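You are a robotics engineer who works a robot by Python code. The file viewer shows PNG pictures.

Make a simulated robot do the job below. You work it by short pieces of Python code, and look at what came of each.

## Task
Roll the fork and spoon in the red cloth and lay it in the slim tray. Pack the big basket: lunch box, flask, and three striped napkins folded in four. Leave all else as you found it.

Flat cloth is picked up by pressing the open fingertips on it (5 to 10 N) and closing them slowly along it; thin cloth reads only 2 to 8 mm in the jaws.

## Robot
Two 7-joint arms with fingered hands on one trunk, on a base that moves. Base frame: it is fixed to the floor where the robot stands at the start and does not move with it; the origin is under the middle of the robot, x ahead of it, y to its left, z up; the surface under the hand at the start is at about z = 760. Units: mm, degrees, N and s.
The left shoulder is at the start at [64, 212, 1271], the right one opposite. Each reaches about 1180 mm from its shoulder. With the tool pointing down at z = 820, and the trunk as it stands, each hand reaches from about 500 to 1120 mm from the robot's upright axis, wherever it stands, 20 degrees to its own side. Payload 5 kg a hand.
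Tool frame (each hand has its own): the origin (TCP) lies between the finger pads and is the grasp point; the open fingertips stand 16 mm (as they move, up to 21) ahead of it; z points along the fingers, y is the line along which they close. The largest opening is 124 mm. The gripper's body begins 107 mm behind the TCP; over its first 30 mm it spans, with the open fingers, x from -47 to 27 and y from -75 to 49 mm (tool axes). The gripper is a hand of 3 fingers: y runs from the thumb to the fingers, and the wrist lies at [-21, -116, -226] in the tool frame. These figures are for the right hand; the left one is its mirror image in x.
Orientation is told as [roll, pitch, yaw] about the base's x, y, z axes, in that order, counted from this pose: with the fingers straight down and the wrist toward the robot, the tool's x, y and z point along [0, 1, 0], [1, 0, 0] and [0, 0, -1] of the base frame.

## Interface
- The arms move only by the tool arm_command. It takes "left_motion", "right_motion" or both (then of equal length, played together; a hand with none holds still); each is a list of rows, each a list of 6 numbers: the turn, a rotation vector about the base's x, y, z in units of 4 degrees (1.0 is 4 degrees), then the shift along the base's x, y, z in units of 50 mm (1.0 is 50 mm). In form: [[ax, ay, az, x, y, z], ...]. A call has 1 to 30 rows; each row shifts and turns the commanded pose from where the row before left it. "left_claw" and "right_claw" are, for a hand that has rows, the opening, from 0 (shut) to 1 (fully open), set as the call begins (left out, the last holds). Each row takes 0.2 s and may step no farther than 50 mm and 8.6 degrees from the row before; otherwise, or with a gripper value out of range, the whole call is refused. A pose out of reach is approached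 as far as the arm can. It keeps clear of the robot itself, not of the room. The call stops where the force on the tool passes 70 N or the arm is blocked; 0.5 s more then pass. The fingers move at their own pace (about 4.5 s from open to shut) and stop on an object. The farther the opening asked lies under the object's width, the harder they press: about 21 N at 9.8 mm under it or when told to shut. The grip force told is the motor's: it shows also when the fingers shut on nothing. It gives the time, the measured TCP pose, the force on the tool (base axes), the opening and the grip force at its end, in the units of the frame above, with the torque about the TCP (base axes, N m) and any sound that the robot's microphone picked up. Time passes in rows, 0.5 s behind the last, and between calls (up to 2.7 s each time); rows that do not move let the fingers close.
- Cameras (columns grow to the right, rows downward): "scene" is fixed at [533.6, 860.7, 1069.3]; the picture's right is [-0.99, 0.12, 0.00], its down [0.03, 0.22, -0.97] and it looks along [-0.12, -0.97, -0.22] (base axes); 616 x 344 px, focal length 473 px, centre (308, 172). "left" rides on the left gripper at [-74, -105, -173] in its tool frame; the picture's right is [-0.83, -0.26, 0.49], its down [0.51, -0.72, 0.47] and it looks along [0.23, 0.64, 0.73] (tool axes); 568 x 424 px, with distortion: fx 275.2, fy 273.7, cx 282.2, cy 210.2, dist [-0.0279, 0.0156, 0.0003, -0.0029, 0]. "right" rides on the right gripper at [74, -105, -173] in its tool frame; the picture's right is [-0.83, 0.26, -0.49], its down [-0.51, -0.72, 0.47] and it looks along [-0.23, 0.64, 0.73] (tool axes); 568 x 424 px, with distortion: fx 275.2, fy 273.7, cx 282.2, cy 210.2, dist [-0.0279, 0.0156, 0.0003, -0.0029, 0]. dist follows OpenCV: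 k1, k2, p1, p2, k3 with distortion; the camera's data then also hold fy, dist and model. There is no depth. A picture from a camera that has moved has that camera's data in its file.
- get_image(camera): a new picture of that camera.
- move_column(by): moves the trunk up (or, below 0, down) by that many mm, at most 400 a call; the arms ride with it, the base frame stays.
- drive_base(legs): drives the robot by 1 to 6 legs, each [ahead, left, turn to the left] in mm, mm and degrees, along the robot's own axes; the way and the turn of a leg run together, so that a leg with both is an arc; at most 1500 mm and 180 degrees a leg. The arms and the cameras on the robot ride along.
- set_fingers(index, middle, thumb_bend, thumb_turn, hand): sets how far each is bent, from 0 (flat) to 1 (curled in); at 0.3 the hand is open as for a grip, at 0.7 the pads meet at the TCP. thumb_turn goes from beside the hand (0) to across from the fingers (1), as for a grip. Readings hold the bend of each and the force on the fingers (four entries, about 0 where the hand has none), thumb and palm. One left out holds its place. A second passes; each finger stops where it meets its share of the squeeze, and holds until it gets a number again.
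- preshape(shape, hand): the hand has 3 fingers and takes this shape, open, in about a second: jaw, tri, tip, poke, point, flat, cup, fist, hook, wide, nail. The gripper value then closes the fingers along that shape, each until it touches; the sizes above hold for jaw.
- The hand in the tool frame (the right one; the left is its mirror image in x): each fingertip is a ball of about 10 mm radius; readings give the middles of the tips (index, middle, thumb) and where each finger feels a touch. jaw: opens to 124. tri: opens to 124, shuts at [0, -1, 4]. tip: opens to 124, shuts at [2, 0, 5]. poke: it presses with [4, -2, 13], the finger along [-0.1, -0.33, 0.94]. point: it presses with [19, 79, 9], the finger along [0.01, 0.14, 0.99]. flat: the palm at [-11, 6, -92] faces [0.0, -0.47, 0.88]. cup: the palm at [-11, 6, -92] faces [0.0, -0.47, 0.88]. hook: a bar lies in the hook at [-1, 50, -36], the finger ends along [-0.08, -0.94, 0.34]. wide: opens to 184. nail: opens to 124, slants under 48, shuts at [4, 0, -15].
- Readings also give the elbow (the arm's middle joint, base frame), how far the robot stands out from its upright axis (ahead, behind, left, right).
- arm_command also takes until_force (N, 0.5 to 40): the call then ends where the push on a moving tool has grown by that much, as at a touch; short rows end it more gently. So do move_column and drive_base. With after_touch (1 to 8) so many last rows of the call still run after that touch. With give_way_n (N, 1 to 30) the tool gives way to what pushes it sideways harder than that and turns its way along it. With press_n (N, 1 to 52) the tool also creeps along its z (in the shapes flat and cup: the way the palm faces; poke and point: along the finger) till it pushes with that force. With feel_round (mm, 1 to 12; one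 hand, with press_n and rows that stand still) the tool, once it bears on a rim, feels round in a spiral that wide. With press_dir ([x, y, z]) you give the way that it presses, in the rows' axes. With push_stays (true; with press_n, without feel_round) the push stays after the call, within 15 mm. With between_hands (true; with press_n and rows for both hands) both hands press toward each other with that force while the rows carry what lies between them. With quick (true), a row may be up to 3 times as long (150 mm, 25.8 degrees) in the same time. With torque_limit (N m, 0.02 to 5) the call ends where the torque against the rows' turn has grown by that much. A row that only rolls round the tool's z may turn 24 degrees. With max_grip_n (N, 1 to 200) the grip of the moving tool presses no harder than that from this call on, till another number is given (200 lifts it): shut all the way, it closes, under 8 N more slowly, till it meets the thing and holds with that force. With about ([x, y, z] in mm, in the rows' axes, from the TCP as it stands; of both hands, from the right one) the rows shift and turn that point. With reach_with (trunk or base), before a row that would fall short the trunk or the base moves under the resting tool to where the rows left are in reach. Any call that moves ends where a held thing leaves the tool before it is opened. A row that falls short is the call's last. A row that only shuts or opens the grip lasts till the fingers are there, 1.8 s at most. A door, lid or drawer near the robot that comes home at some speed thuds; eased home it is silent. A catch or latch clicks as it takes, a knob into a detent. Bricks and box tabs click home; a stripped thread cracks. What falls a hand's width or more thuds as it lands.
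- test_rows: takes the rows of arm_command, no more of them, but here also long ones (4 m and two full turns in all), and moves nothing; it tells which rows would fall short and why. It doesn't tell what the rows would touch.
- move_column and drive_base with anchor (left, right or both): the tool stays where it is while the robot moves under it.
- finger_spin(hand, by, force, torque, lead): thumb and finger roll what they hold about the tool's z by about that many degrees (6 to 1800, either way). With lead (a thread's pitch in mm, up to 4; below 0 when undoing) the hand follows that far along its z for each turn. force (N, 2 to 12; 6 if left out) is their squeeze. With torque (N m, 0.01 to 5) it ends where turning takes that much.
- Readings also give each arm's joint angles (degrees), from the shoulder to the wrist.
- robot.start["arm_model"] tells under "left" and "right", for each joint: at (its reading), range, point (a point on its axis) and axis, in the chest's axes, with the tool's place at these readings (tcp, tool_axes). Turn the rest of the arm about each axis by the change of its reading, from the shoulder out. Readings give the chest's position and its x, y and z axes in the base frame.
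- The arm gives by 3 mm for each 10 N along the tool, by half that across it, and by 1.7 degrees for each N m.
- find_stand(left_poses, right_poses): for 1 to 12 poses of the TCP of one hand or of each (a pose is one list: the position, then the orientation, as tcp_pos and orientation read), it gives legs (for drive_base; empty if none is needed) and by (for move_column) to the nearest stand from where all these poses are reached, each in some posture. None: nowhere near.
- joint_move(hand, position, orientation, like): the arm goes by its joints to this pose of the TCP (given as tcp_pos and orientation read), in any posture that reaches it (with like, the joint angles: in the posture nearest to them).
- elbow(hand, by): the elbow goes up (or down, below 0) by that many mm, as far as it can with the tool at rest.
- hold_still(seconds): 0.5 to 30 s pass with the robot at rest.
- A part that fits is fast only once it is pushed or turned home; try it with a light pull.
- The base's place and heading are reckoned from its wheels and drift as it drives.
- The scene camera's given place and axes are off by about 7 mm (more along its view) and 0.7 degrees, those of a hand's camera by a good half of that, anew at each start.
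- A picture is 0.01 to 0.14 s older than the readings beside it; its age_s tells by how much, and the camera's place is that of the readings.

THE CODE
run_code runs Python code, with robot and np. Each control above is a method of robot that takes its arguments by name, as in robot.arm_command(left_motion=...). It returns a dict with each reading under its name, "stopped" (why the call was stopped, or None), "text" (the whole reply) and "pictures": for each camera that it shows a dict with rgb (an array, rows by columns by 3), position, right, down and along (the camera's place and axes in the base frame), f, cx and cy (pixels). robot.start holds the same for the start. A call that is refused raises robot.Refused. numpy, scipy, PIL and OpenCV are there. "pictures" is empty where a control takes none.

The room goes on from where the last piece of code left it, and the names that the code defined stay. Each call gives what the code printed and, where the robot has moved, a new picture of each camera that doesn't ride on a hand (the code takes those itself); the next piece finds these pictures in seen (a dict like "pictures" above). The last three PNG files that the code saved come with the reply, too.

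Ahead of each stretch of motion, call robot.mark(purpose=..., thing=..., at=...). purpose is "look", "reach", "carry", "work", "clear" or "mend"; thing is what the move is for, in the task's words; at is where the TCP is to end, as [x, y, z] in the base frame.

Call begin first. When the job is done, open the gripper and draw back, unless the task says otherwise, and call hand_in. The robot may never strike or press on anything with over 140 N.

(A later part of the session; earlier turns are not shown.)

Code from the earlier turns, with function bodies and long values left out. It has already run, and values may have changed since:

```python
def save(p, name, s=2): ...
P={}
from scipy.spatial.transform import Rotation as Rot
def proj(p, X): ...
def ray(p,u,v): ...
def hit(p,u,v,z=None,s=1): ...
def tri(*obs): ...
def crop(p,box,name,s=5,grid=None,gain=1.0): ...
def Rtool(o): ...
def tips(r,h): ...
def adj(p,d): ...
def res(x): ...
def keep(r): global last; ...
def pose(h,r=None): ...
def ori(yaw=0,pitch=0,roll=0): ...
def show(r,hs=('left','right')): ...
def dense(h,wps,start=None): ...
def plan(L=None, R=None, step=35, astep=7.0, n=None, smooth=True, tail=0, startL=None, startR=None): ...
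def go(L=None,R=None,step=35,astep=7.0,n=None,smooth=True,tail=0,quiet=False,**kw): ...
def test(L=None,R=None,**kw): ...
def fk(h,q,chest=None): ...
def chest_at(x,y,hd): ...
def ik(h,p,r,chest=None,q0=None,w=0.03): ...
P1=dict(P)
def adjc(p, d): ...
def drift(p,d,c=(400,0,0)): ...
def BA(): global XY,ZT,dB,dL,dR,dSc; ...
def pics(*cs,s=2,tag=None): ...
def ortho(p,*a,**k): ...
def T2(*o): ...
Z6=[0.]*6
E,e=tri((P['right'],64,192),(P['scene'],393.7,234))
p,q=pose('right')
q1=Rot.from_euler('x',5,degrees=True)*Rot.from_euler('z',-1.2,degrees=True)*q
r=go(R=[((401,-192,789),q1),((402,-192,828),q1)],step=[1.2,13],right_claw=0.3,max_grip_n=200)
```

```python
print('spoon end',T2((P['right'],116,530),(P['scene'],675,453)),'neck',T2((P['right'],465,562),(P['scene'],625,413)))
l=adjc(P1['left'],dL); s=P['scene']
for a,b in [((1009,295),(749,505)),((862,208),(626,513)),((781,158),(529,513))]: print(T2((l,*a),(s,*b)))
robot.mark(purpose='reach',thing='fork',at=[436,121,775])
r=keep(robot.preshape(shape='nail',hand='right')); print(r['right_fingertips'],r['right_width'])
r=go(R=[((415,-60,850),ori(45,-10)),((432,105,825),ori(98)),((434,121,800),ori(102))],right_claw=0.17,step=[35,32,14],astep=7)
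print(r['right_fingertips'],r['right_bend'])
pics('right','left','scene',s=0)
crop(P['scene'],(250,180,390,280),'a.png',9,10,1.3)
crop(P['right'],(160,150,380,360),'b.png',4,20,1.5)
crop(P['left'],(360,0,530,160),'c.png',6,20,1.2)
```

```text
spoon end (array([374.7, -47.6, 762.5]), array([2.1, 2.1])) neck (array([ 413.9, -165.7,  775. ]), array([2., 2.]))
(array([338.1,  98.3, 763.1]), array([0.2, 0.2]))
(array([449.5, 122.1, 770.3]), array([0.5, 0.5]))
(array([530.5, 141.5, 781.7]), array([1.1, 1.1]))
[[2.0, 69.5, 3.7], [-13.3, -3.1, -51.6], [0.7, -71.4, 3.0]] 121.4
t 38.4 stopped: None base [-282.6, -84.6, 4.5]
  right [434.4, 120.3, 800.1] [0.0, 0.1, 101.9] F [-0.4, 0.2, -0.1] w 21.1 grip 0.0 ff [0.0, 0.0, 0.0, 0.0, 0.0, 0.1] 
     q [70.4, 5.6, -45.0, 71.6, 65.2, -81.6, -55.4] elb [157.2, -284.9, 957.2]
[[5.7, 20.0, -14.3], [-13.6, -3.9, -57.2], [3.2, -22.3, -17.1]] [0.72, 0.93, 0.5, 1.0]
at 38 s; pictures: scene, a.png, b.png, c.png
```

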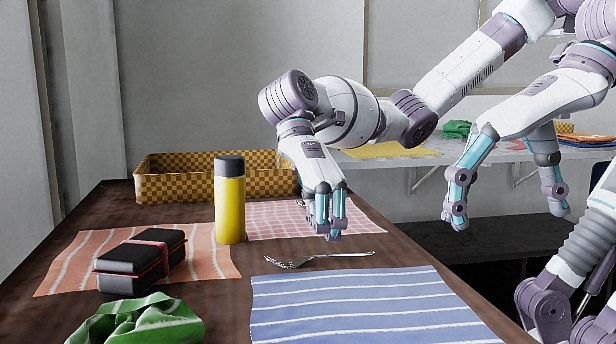

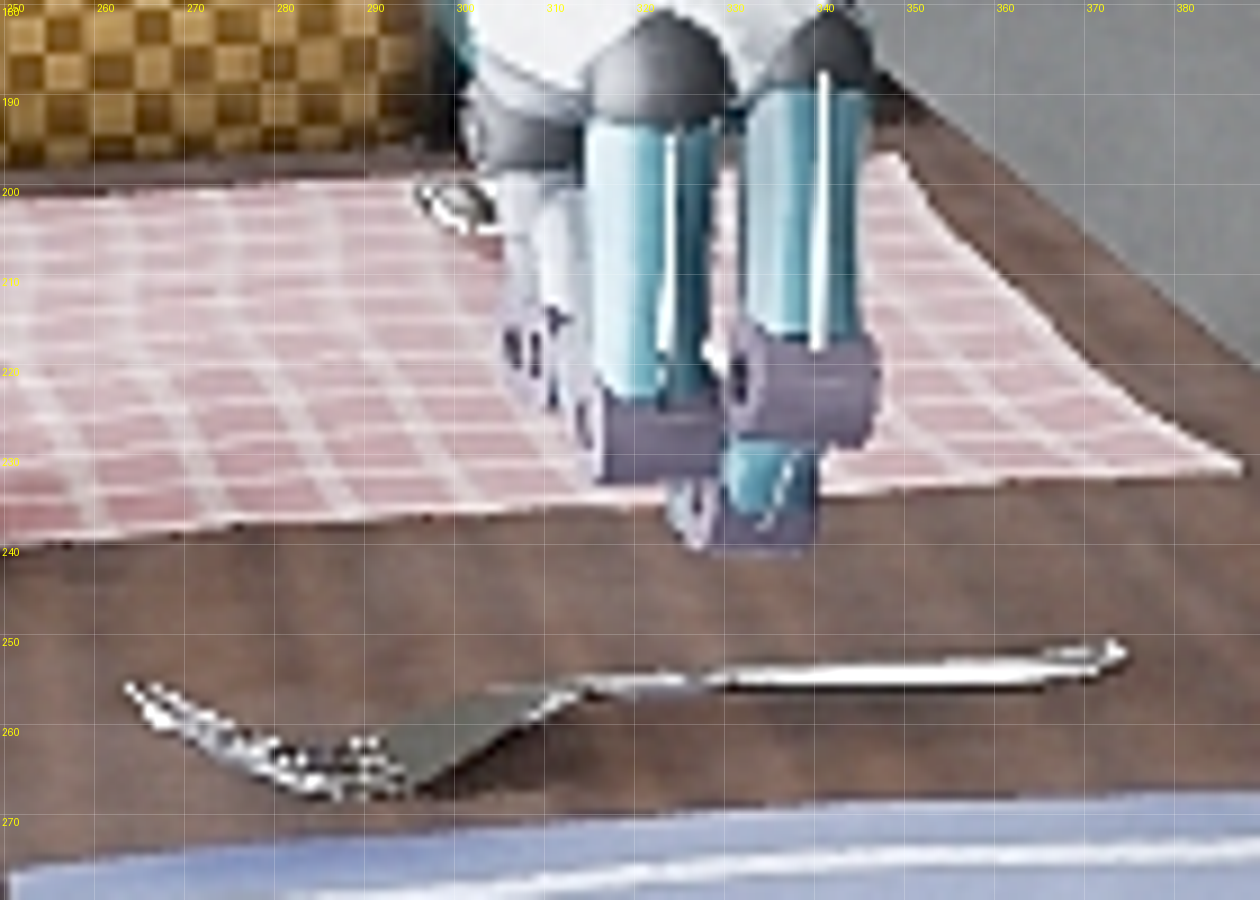

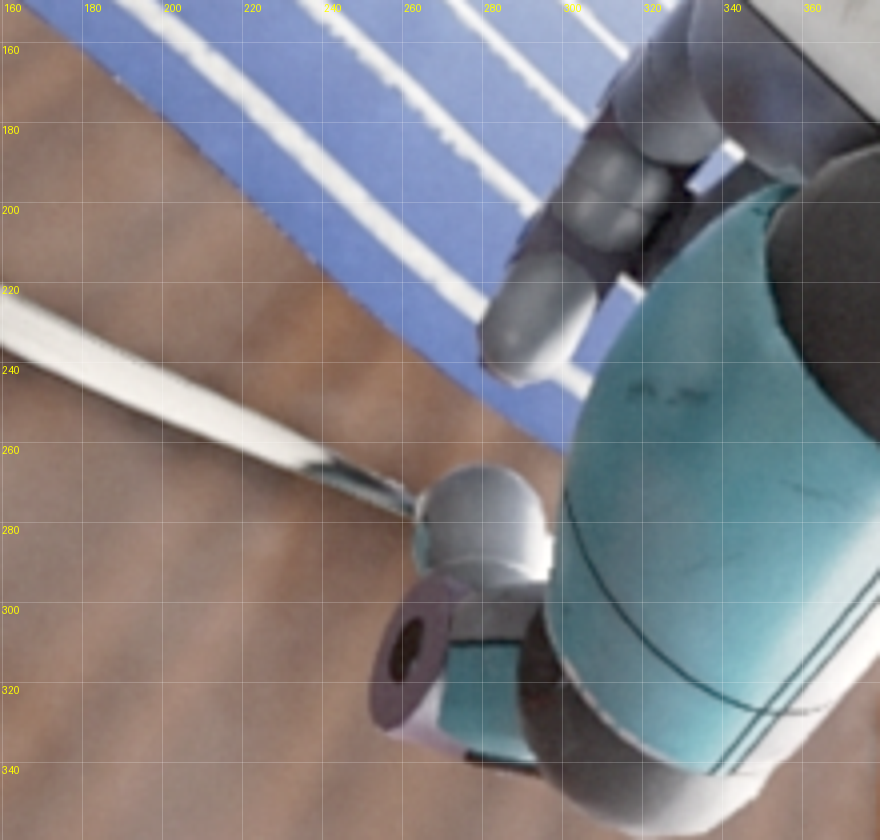

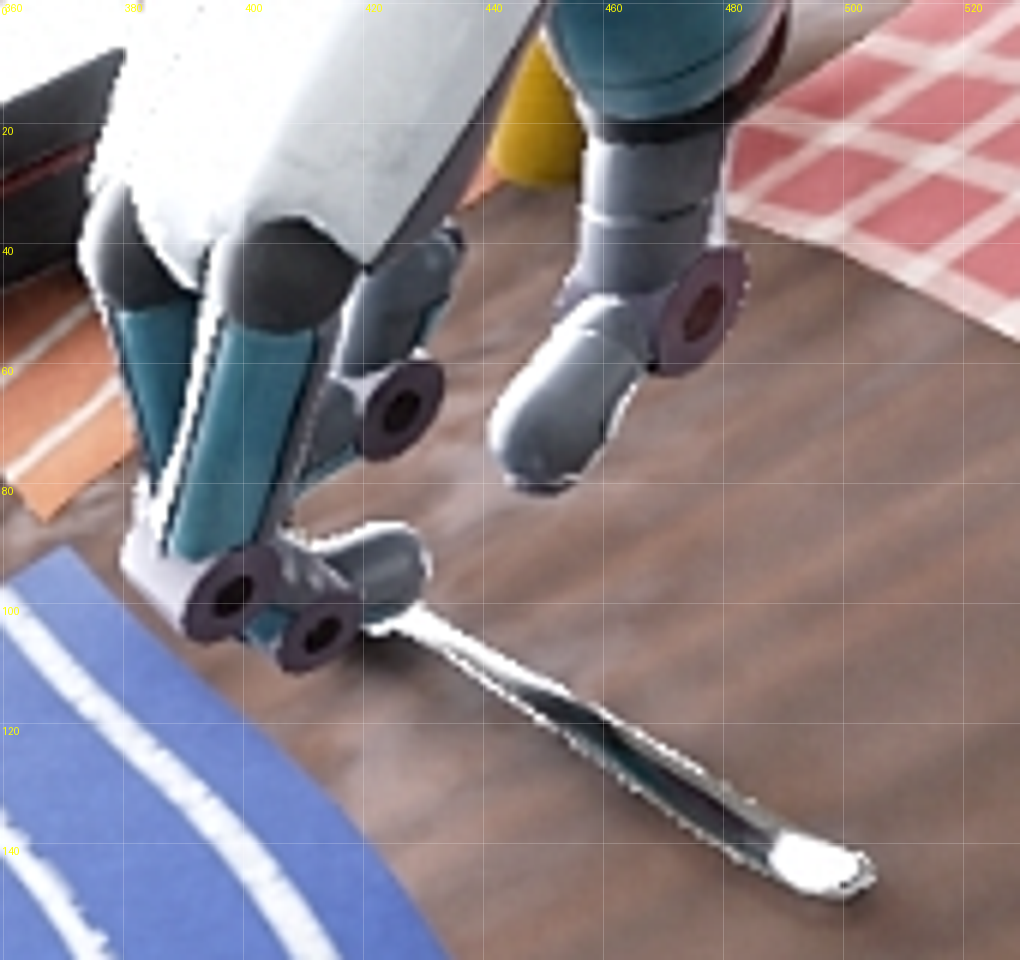

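```python
robot.mark(purpose='reach',thing='fork',at=[416,116,759])
r=go(R=[((417,116,775),ori(102,-1.5)),((416,116,768),ori(102,-1.5))],step=[14,8])
r=go(R=[((416,116,750),ori(102,-1.5))],step=4,until_force=3)
print(r['right_fingertips'],tips(r,'right'))
pics('right','left','scene',s=0)
crop(P['right'],(160,150,380,360),'b.png',4,20,1.5)
crop(P['left'],(380,40,530,180),'c.png',7,20,1.2)
```

```text
t 39.7 stopped: None base [-282.7, -84.6, 4.5]
  right [416.1, 116.4, 768.7] [-0.2, -1.7, 102.1] F [0.2, 0.0, 0.0] w 21.1 grip 0.0 ff [0.0, 0.1, 0.0, 0.0, 0.0, 0.1] 
     q [66.9, 6.7, -44.8, 73.2, 65.4, -79.3, -57.1] elb [138.0, -295.0, 935.7]
t 41.2 stopped: stopped in row 5 (right hand): the force on the tool changed by as much as was asked; the commanded pose now lies on the row's line, as far along as the tool got base [-282.6, -84.6, 4.5]
  right [416.0, 116.1, 755.5] [-0.2, -1.7, 102.2] F [0.2, -0.2, 1.1] w 21.3 grip 0.0 ff [1.0, 0.0, 0.0, 0.1, 0.0, 0.1] 
     q [66.4, 6.5, -44.9, 72.2, 65.3, -78.5, -58.2] elb [134.0, -294.0, 933.0]
[[5.7, 20.0, -14.3], [-13.6, -3.9, -57.2], [3.2, -22.3, -17.1]] [[406.24486313 134.01055429 770.36705584]
 [430.28031755 113.46160888 812.60622928]
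 [417.63154775  93.12886067 771.91964706]]
at 41 s; pictures: scene, b.png, c.png
```

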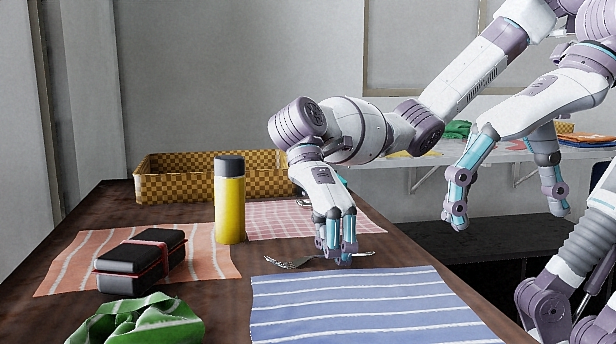

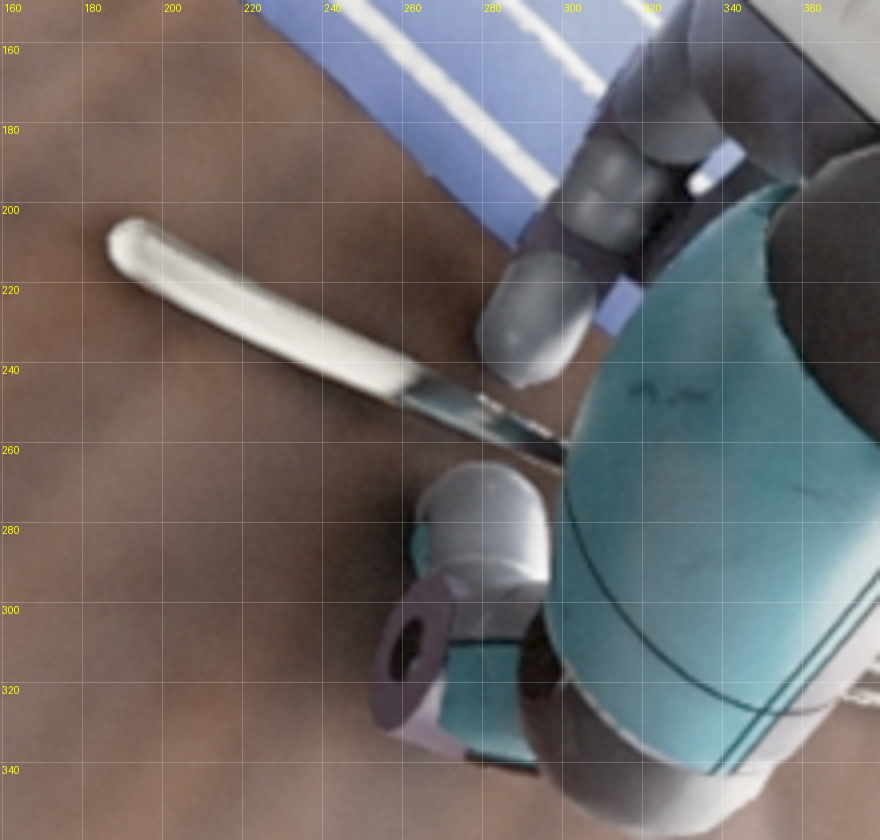

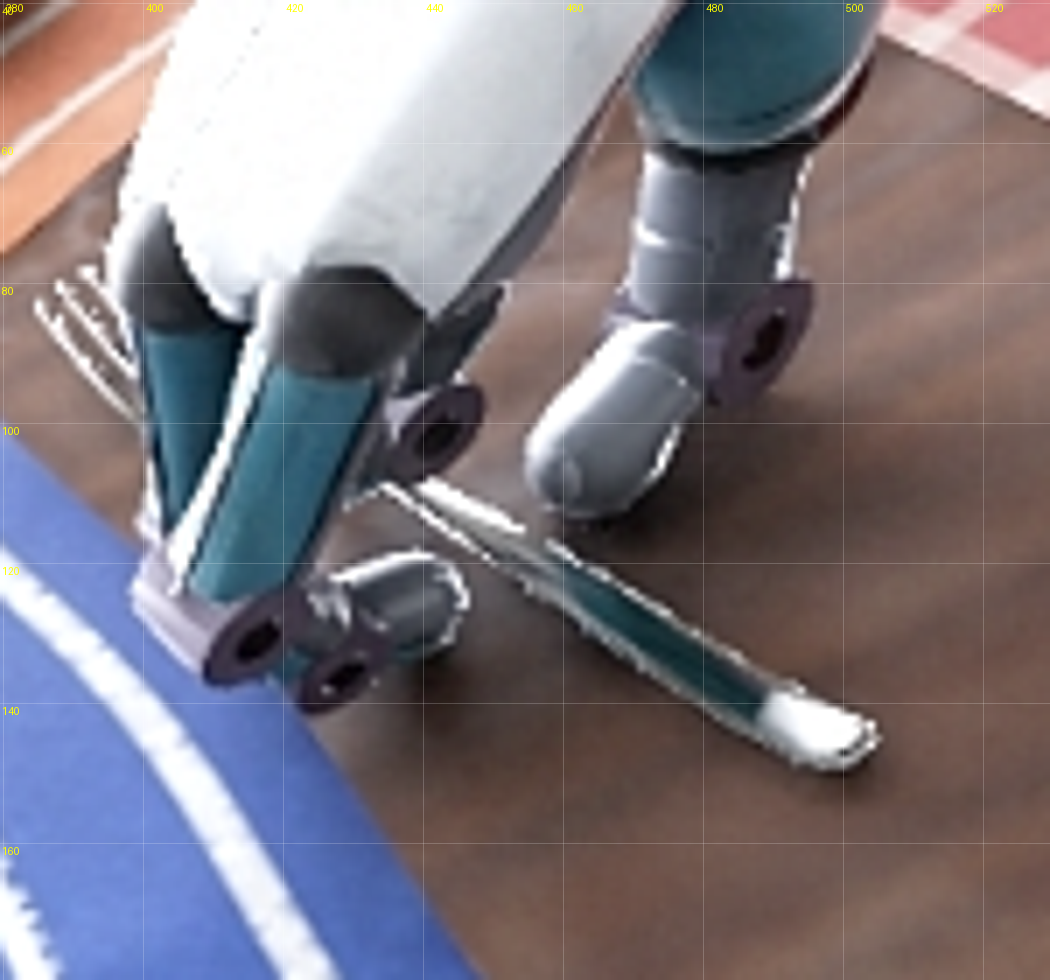

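```python
r=keep(robot.arm_command(right_motion=[Z6]*7,right_claw=0,max_grip_n=6,press_n=3)); show(r,['right']); print(r['right_fingertips'],tips(r,'right'))
pics('right','left','scene',s=0)
crop(P['scene'],(250,180,390,280),'a.png',9,10,1.3)
crop(P['right'],(160,150,400,360),'b.png',4,20,1.5)
crop(P['left'],(380,40,530,180),'c.png',7,20,1.2)
```

```text
t 44.5 stopped: None base [-282.7, -84.6, 4.5]
  right [416.1, 116.2, 755.1] [-0.2, -1.7, 102.1] F [0.0, -0.2, 2.8] w 3.4 grip 5.8 ff [5.2, 0.1, 0.0, 0.0, 5.6, 0.1] 
     q [66.4, 6.5, -44.9, 72.1, 65.2, -78.4, -58.2] elb [134.0, -294.0, 933.0]
[[6.9, 8.9, -15.0], [-13.5, -3.5, -71.0], [3.4, -13.9, -16.4]] [[407.53048477 123.0066997  770.33326124]
 [430.23281583 113.49628475 826.0115889 ]
 [415.73390853 101.41472609 771.06845805]]
at 44 s; pictures: scene, a.png, b.png, c.png
```

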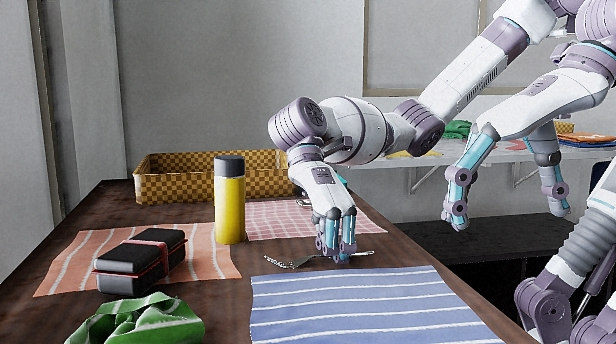

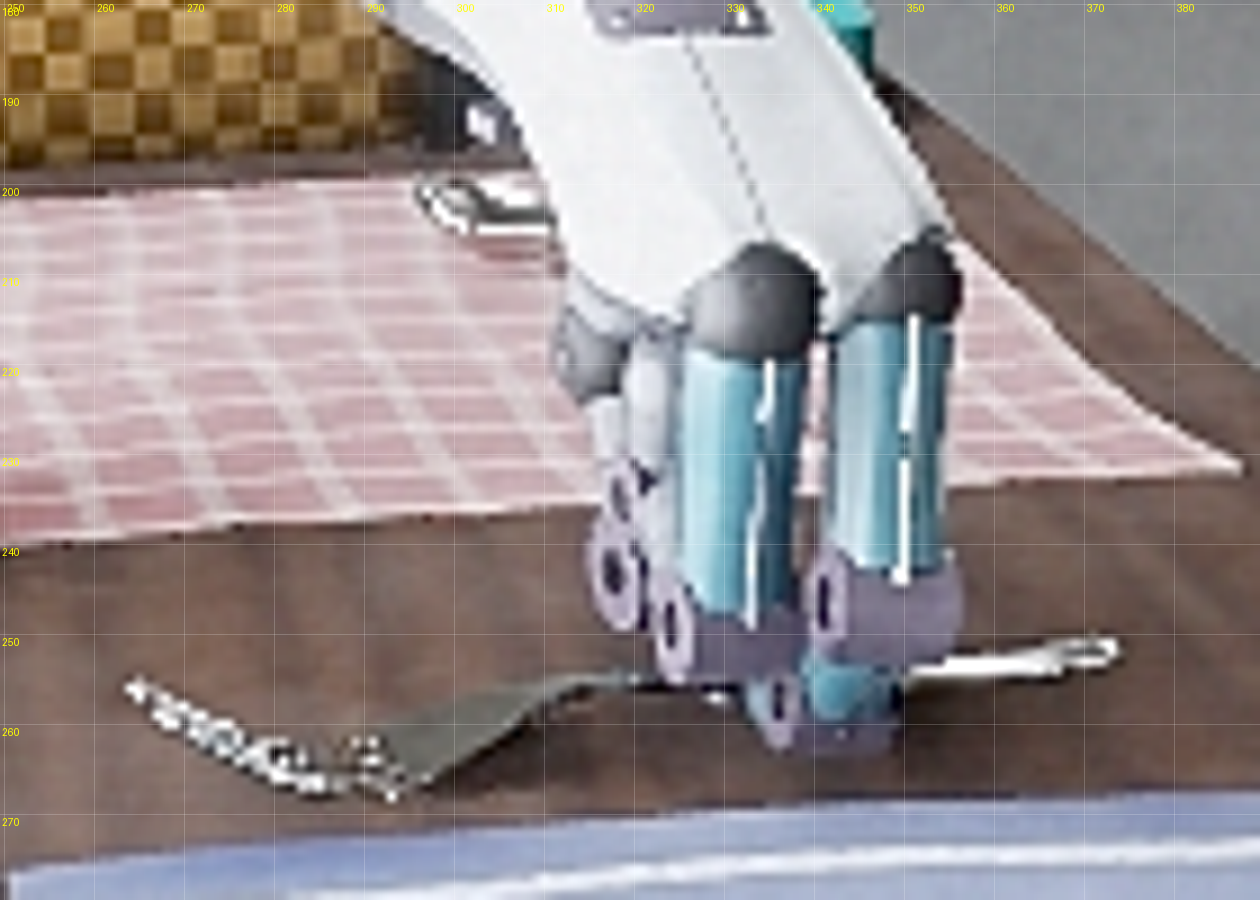

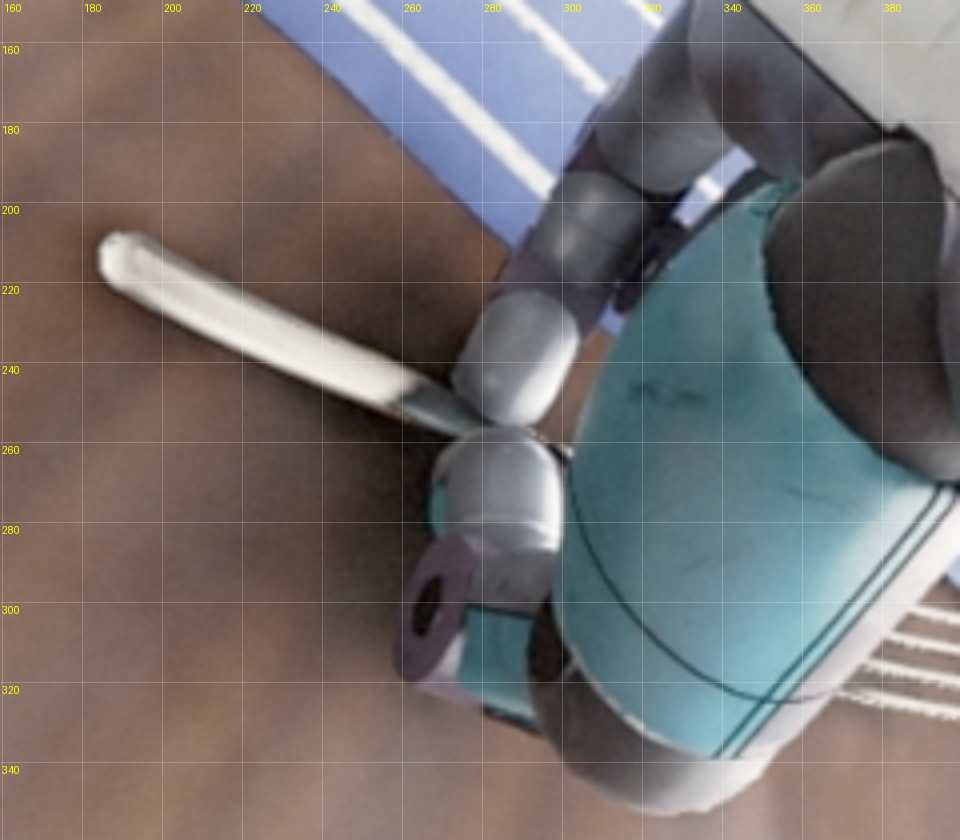

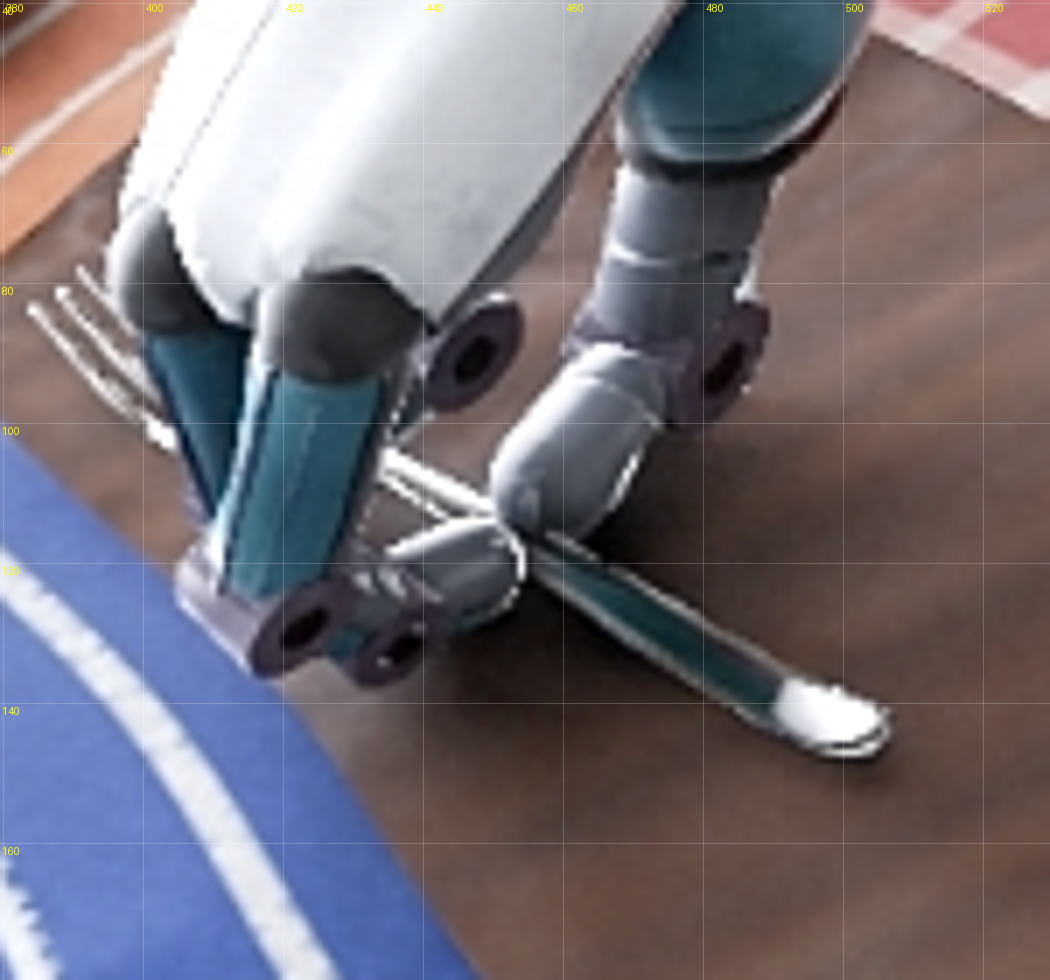

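```python
robot.mark(purpose='carry',thing='fork',at=[398,-128,775])
r=go(R=[(416,116,787)],step=8)
pics('right','left','scene',s=0)
crop(P['scene'],(250,180,390,280),'a.png',9,10,1.3)
save(P['right'],'b.png')
```

```text
t 45.6 stopped: None base [-282.7, -84.6, 4.5]
  right [415.5, 116.0, 785.8] [-0.2, -1.7, 102.1] F [0.1, -0.2, -0.3] w 2.1 grip 4.7 ff [9.5, 0.0, 0.1, 0.0, 3.7, 0.0] 
     q [67.4, 6.9, -44.4, 74.8, 65.6, -80.5, -55.7] elb [141.2, -297.0, 939.2]
at 46 s; pictures: scene, a.png, b.png
```

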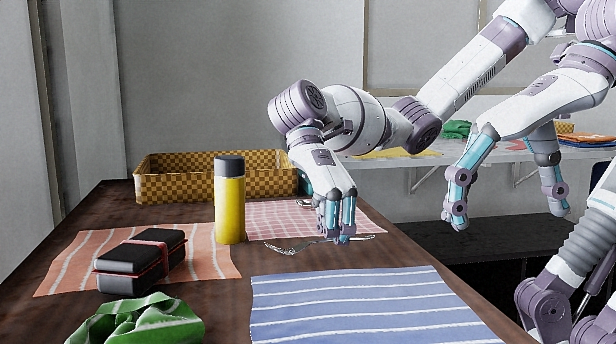

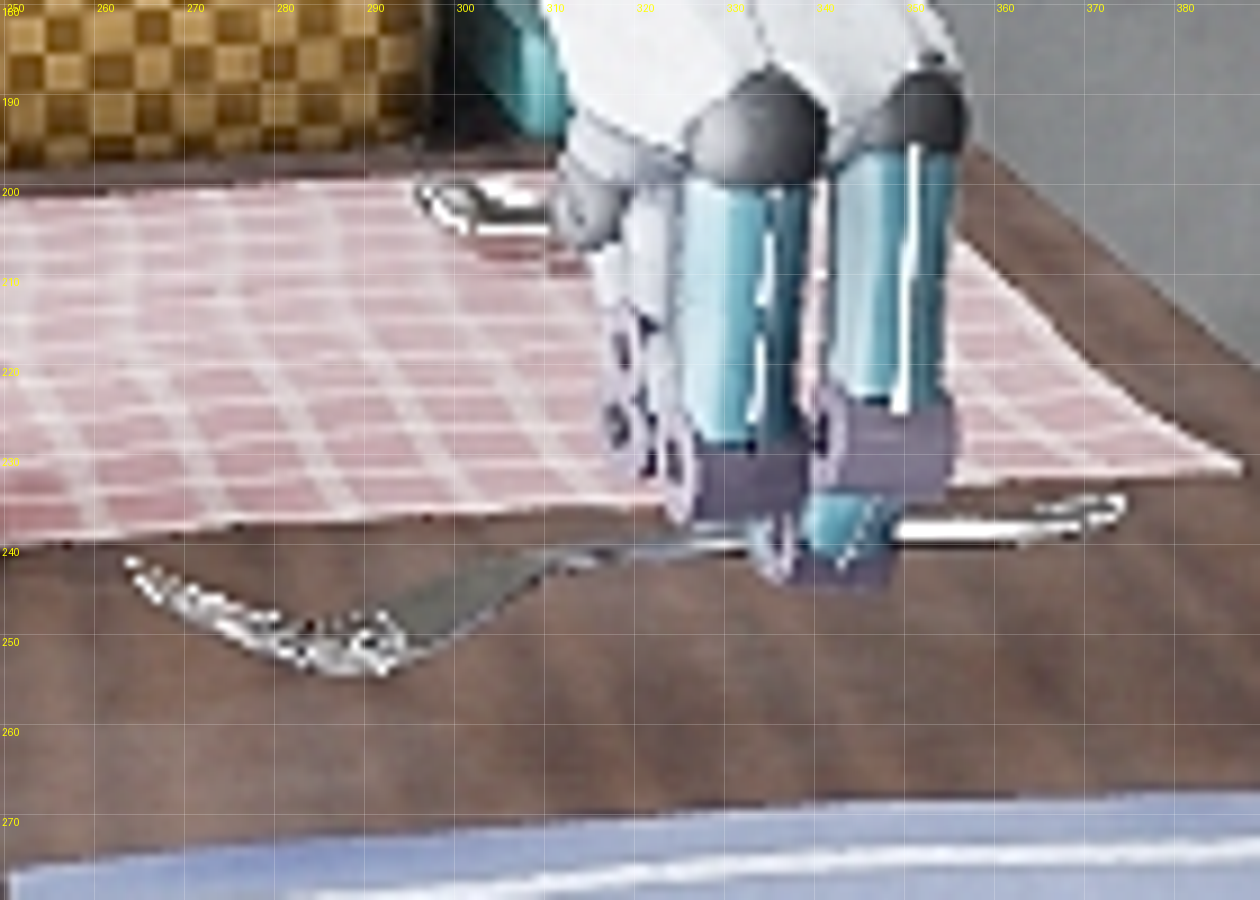

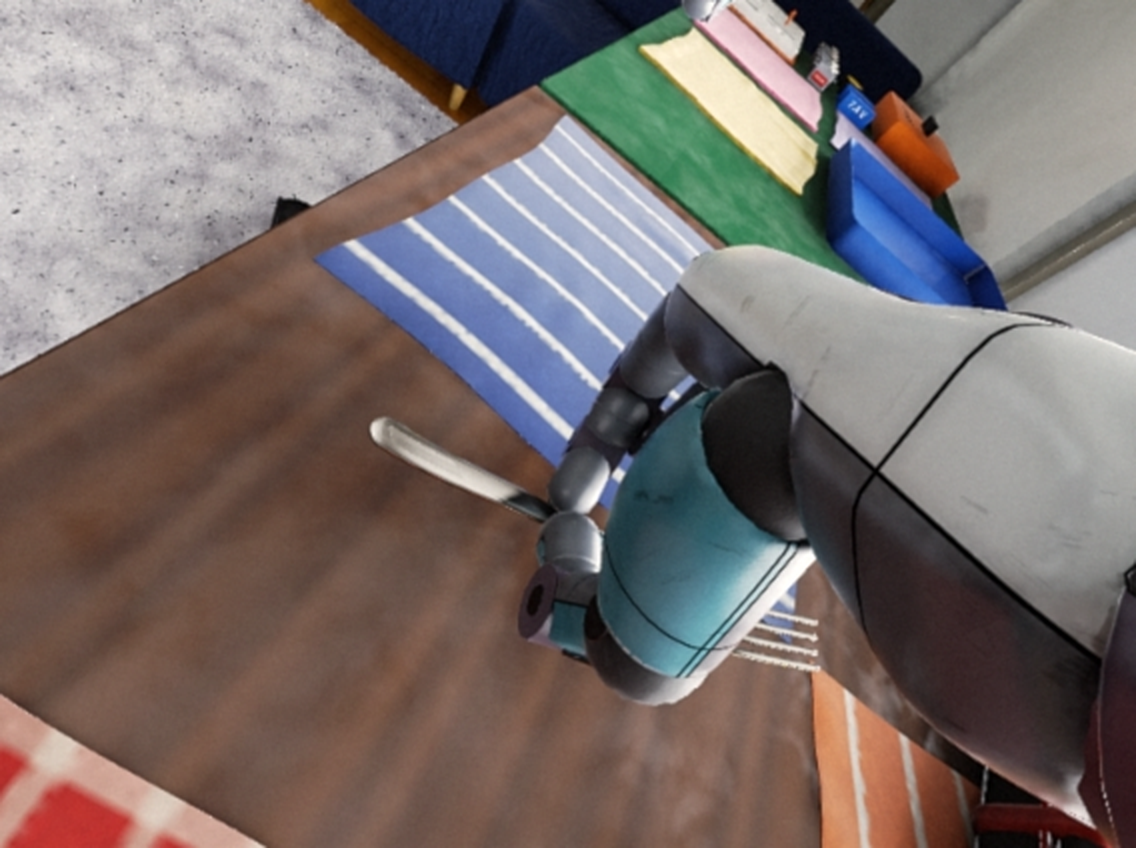

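```python
r=go(R=[((416,80,797),ori(92,-1.5)),((420,-95,800),ori(10,-1.5)),((422,-120,790),ori(0,-1.5))],step=[14,20,12],astep=6)
pics('right','scene',s=2)
crop(P['scene'],(280,150,410,240),'a.png',10,10,1.3)
```

```text
t 49.9 stopped: None base [-282.7, -84.6, 4.5]
  right [422.7, -120.2, 790.6] [0.1, -1.5, 0.1] F [-1.1, -0.2, -0.9] w 2.1 grip 5.3 ff [10.1, 0.1, 0.0, 0.1, 4.0, 0.0] 
     q [42.0, 14.5, -26.5, 109.8, 0.6, -86.2, 33.3] elb [-25.9, -383.0, 835.1]
at 50 s; pictures: scene, right.png, scene.png, a.png
```

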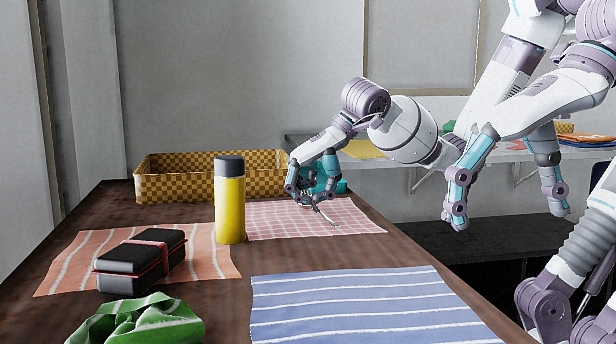

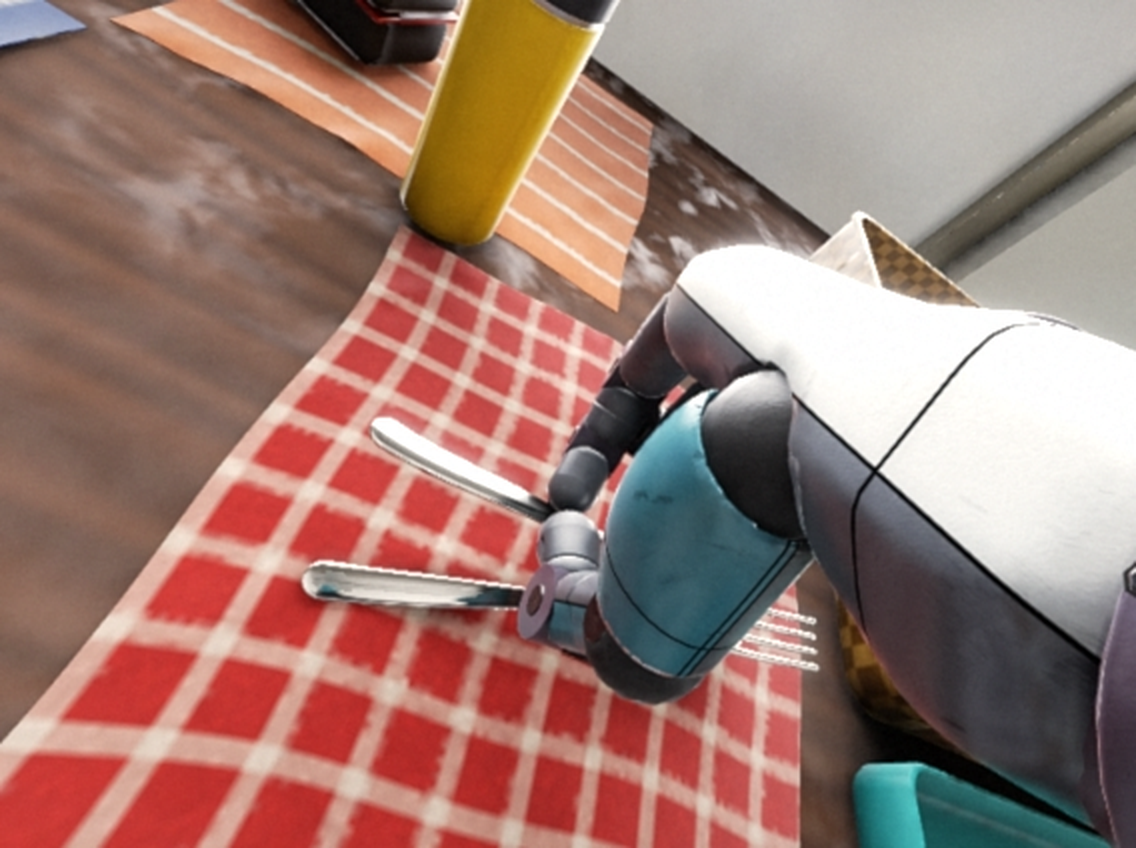

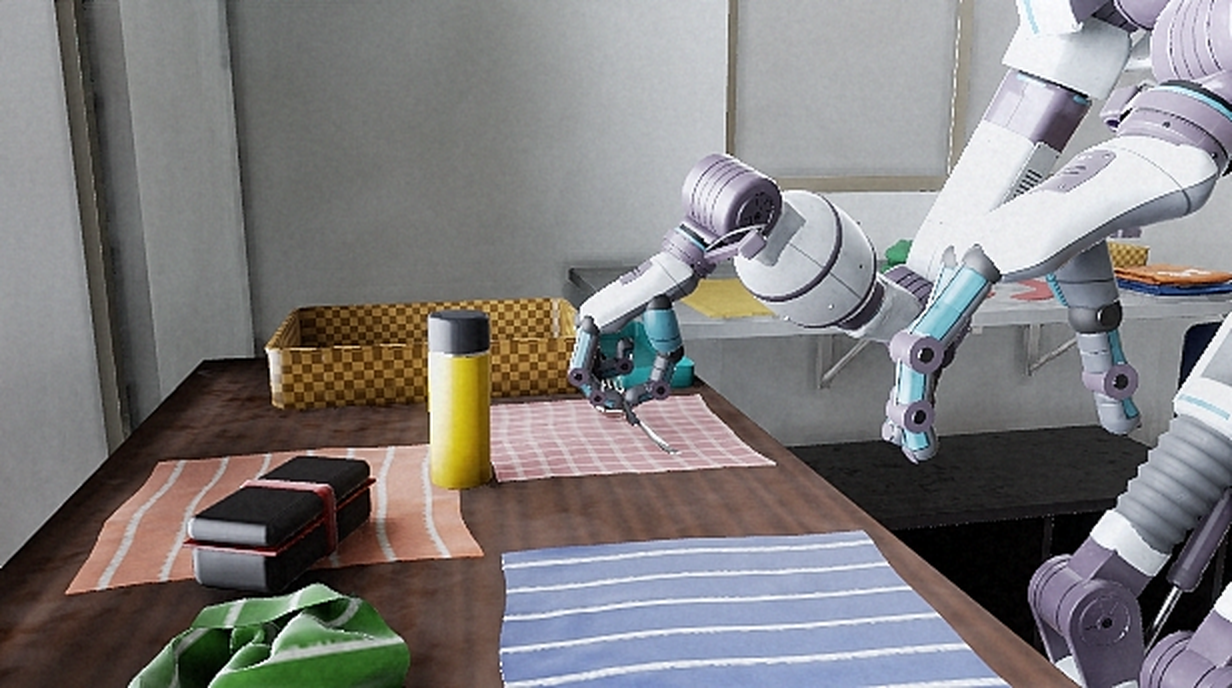

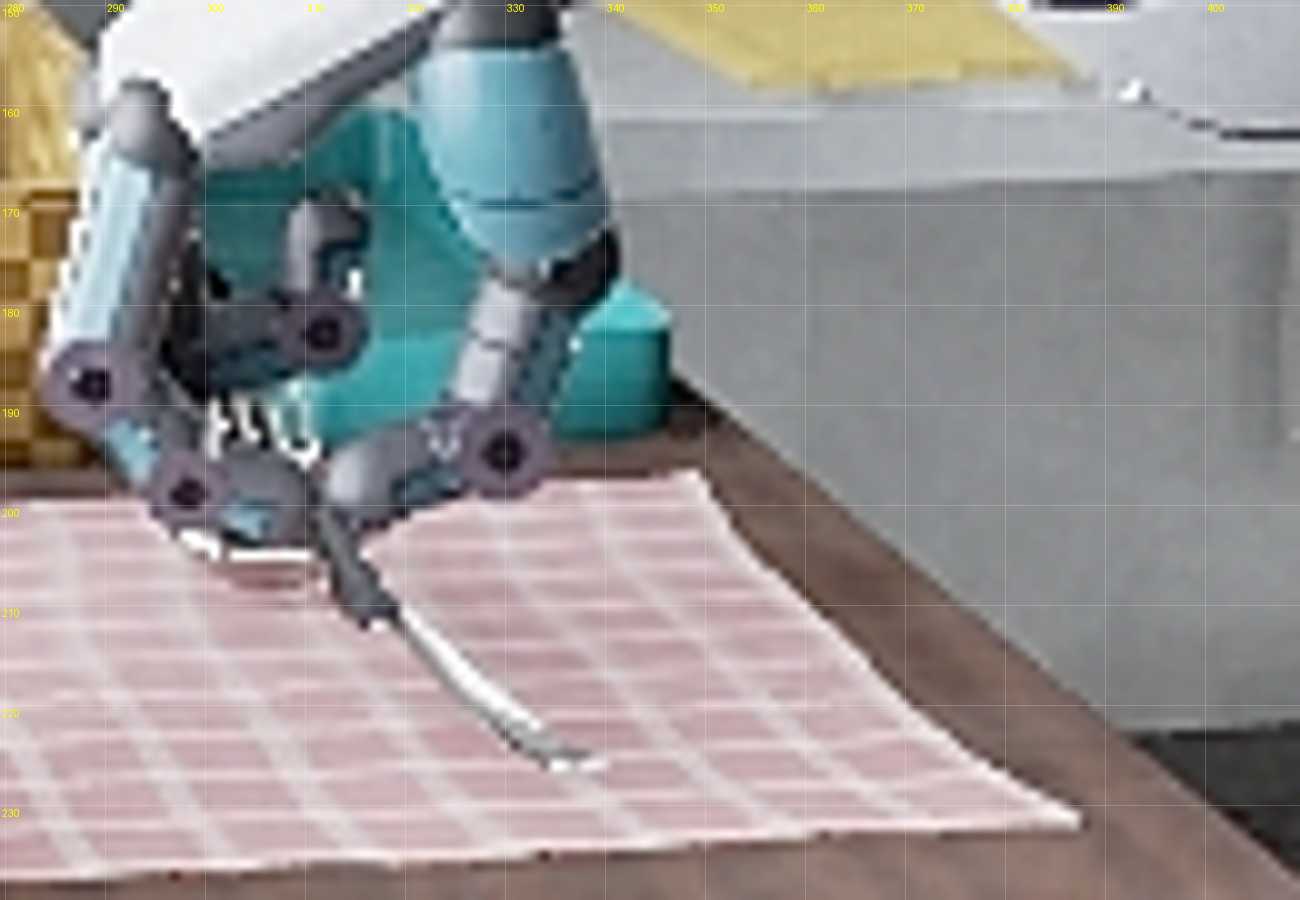

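```python
def at_y(p,u,v,y):
    o,d=ray(p,u,v); return o+d*(y-o[1])/d[1]
s=P['scene']
bowl=at_y(s,305,202.5,-196); print('bowl',bowl)
tip=tri((P['right'],408,321),(s,306,190.5)); end=tri((P['right'],186,215),(s,316.5,211.5)); print(tip,end)
print('spoon end',tri((P['right'],151.5,292),(s,337.5,226.5)))
```

```text
bowl [ 426.1367397  -196.          774.90839426]
(array([ 422.598585  , -238.40881349,  797.74191631]), [6.051203300033459, 6.051203300033325]) (array([418.54131572, -40.61898879, 797.66451367]), [2.919939700995751, 2.9199397009958137])
spoon end (array([374.46128176, -47.61901129, 762.87276319]), [2.2644128535325674, 2.2644128535324755])
at 50 s; pictures: none, as the robot has not moved
```

```python
r=go(R=[((423.5,-121,770),ori(0,-1.5))],n=4)
robot.mark(purpose='clear',thing='fork',at=[423,-121,800])
r=go(R=[((423.5,-121,770.5),ori(0,-1.5)),((423.5,-121,800),ori(0,-1.5))],step=[0.2,12],right_claw=0.19,max_grip_n=200)
print(r['right_fingertips'])
pics('right','scene',s=2)
crop(P['scene'],(280,150,410,240),'a.png',10,10,1.3)
```

```text
t 51.1 stopped: None base [-282.7, -84.6, 4.5]
  right [422.8, -120.7, 769.9] [0.0, -1.5, -0.4] F [-0.4, -0.6, -0.4] w 2.1 grip 5.9 ff [6.5, 0.1, 0.0, 0.1, 6.1, 0.1] 
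     q [40.9, 14.4, -26.8, 108.3, -0.4, -83.9, 33.9] elb [-34.2, -382.0, 831.9]
t 53.1 stopped: None base [-282.7, -84.6, 4.5]
  right [423.7, -121.5, 799.8] [0.1, -1.5, 0.1] F [-0.7, -0.3, -0.6] w 24.7 grip 0.0 ff [0.0, 0.1, 0.0, 0.0, 0.0, 0.0] 
     q [42.4, 14.4, -26.1, 110.4, 0.8, -87.2, 32.8] elb [-23.1, -381.0, 836.8]
[[4.9, 21.7, -14.8], [-13.2, -5.8, -56.5], [2.0, -23.3, -16.8]]
at 53 s; pictures: scene, right.png, scene.png, a.png
```

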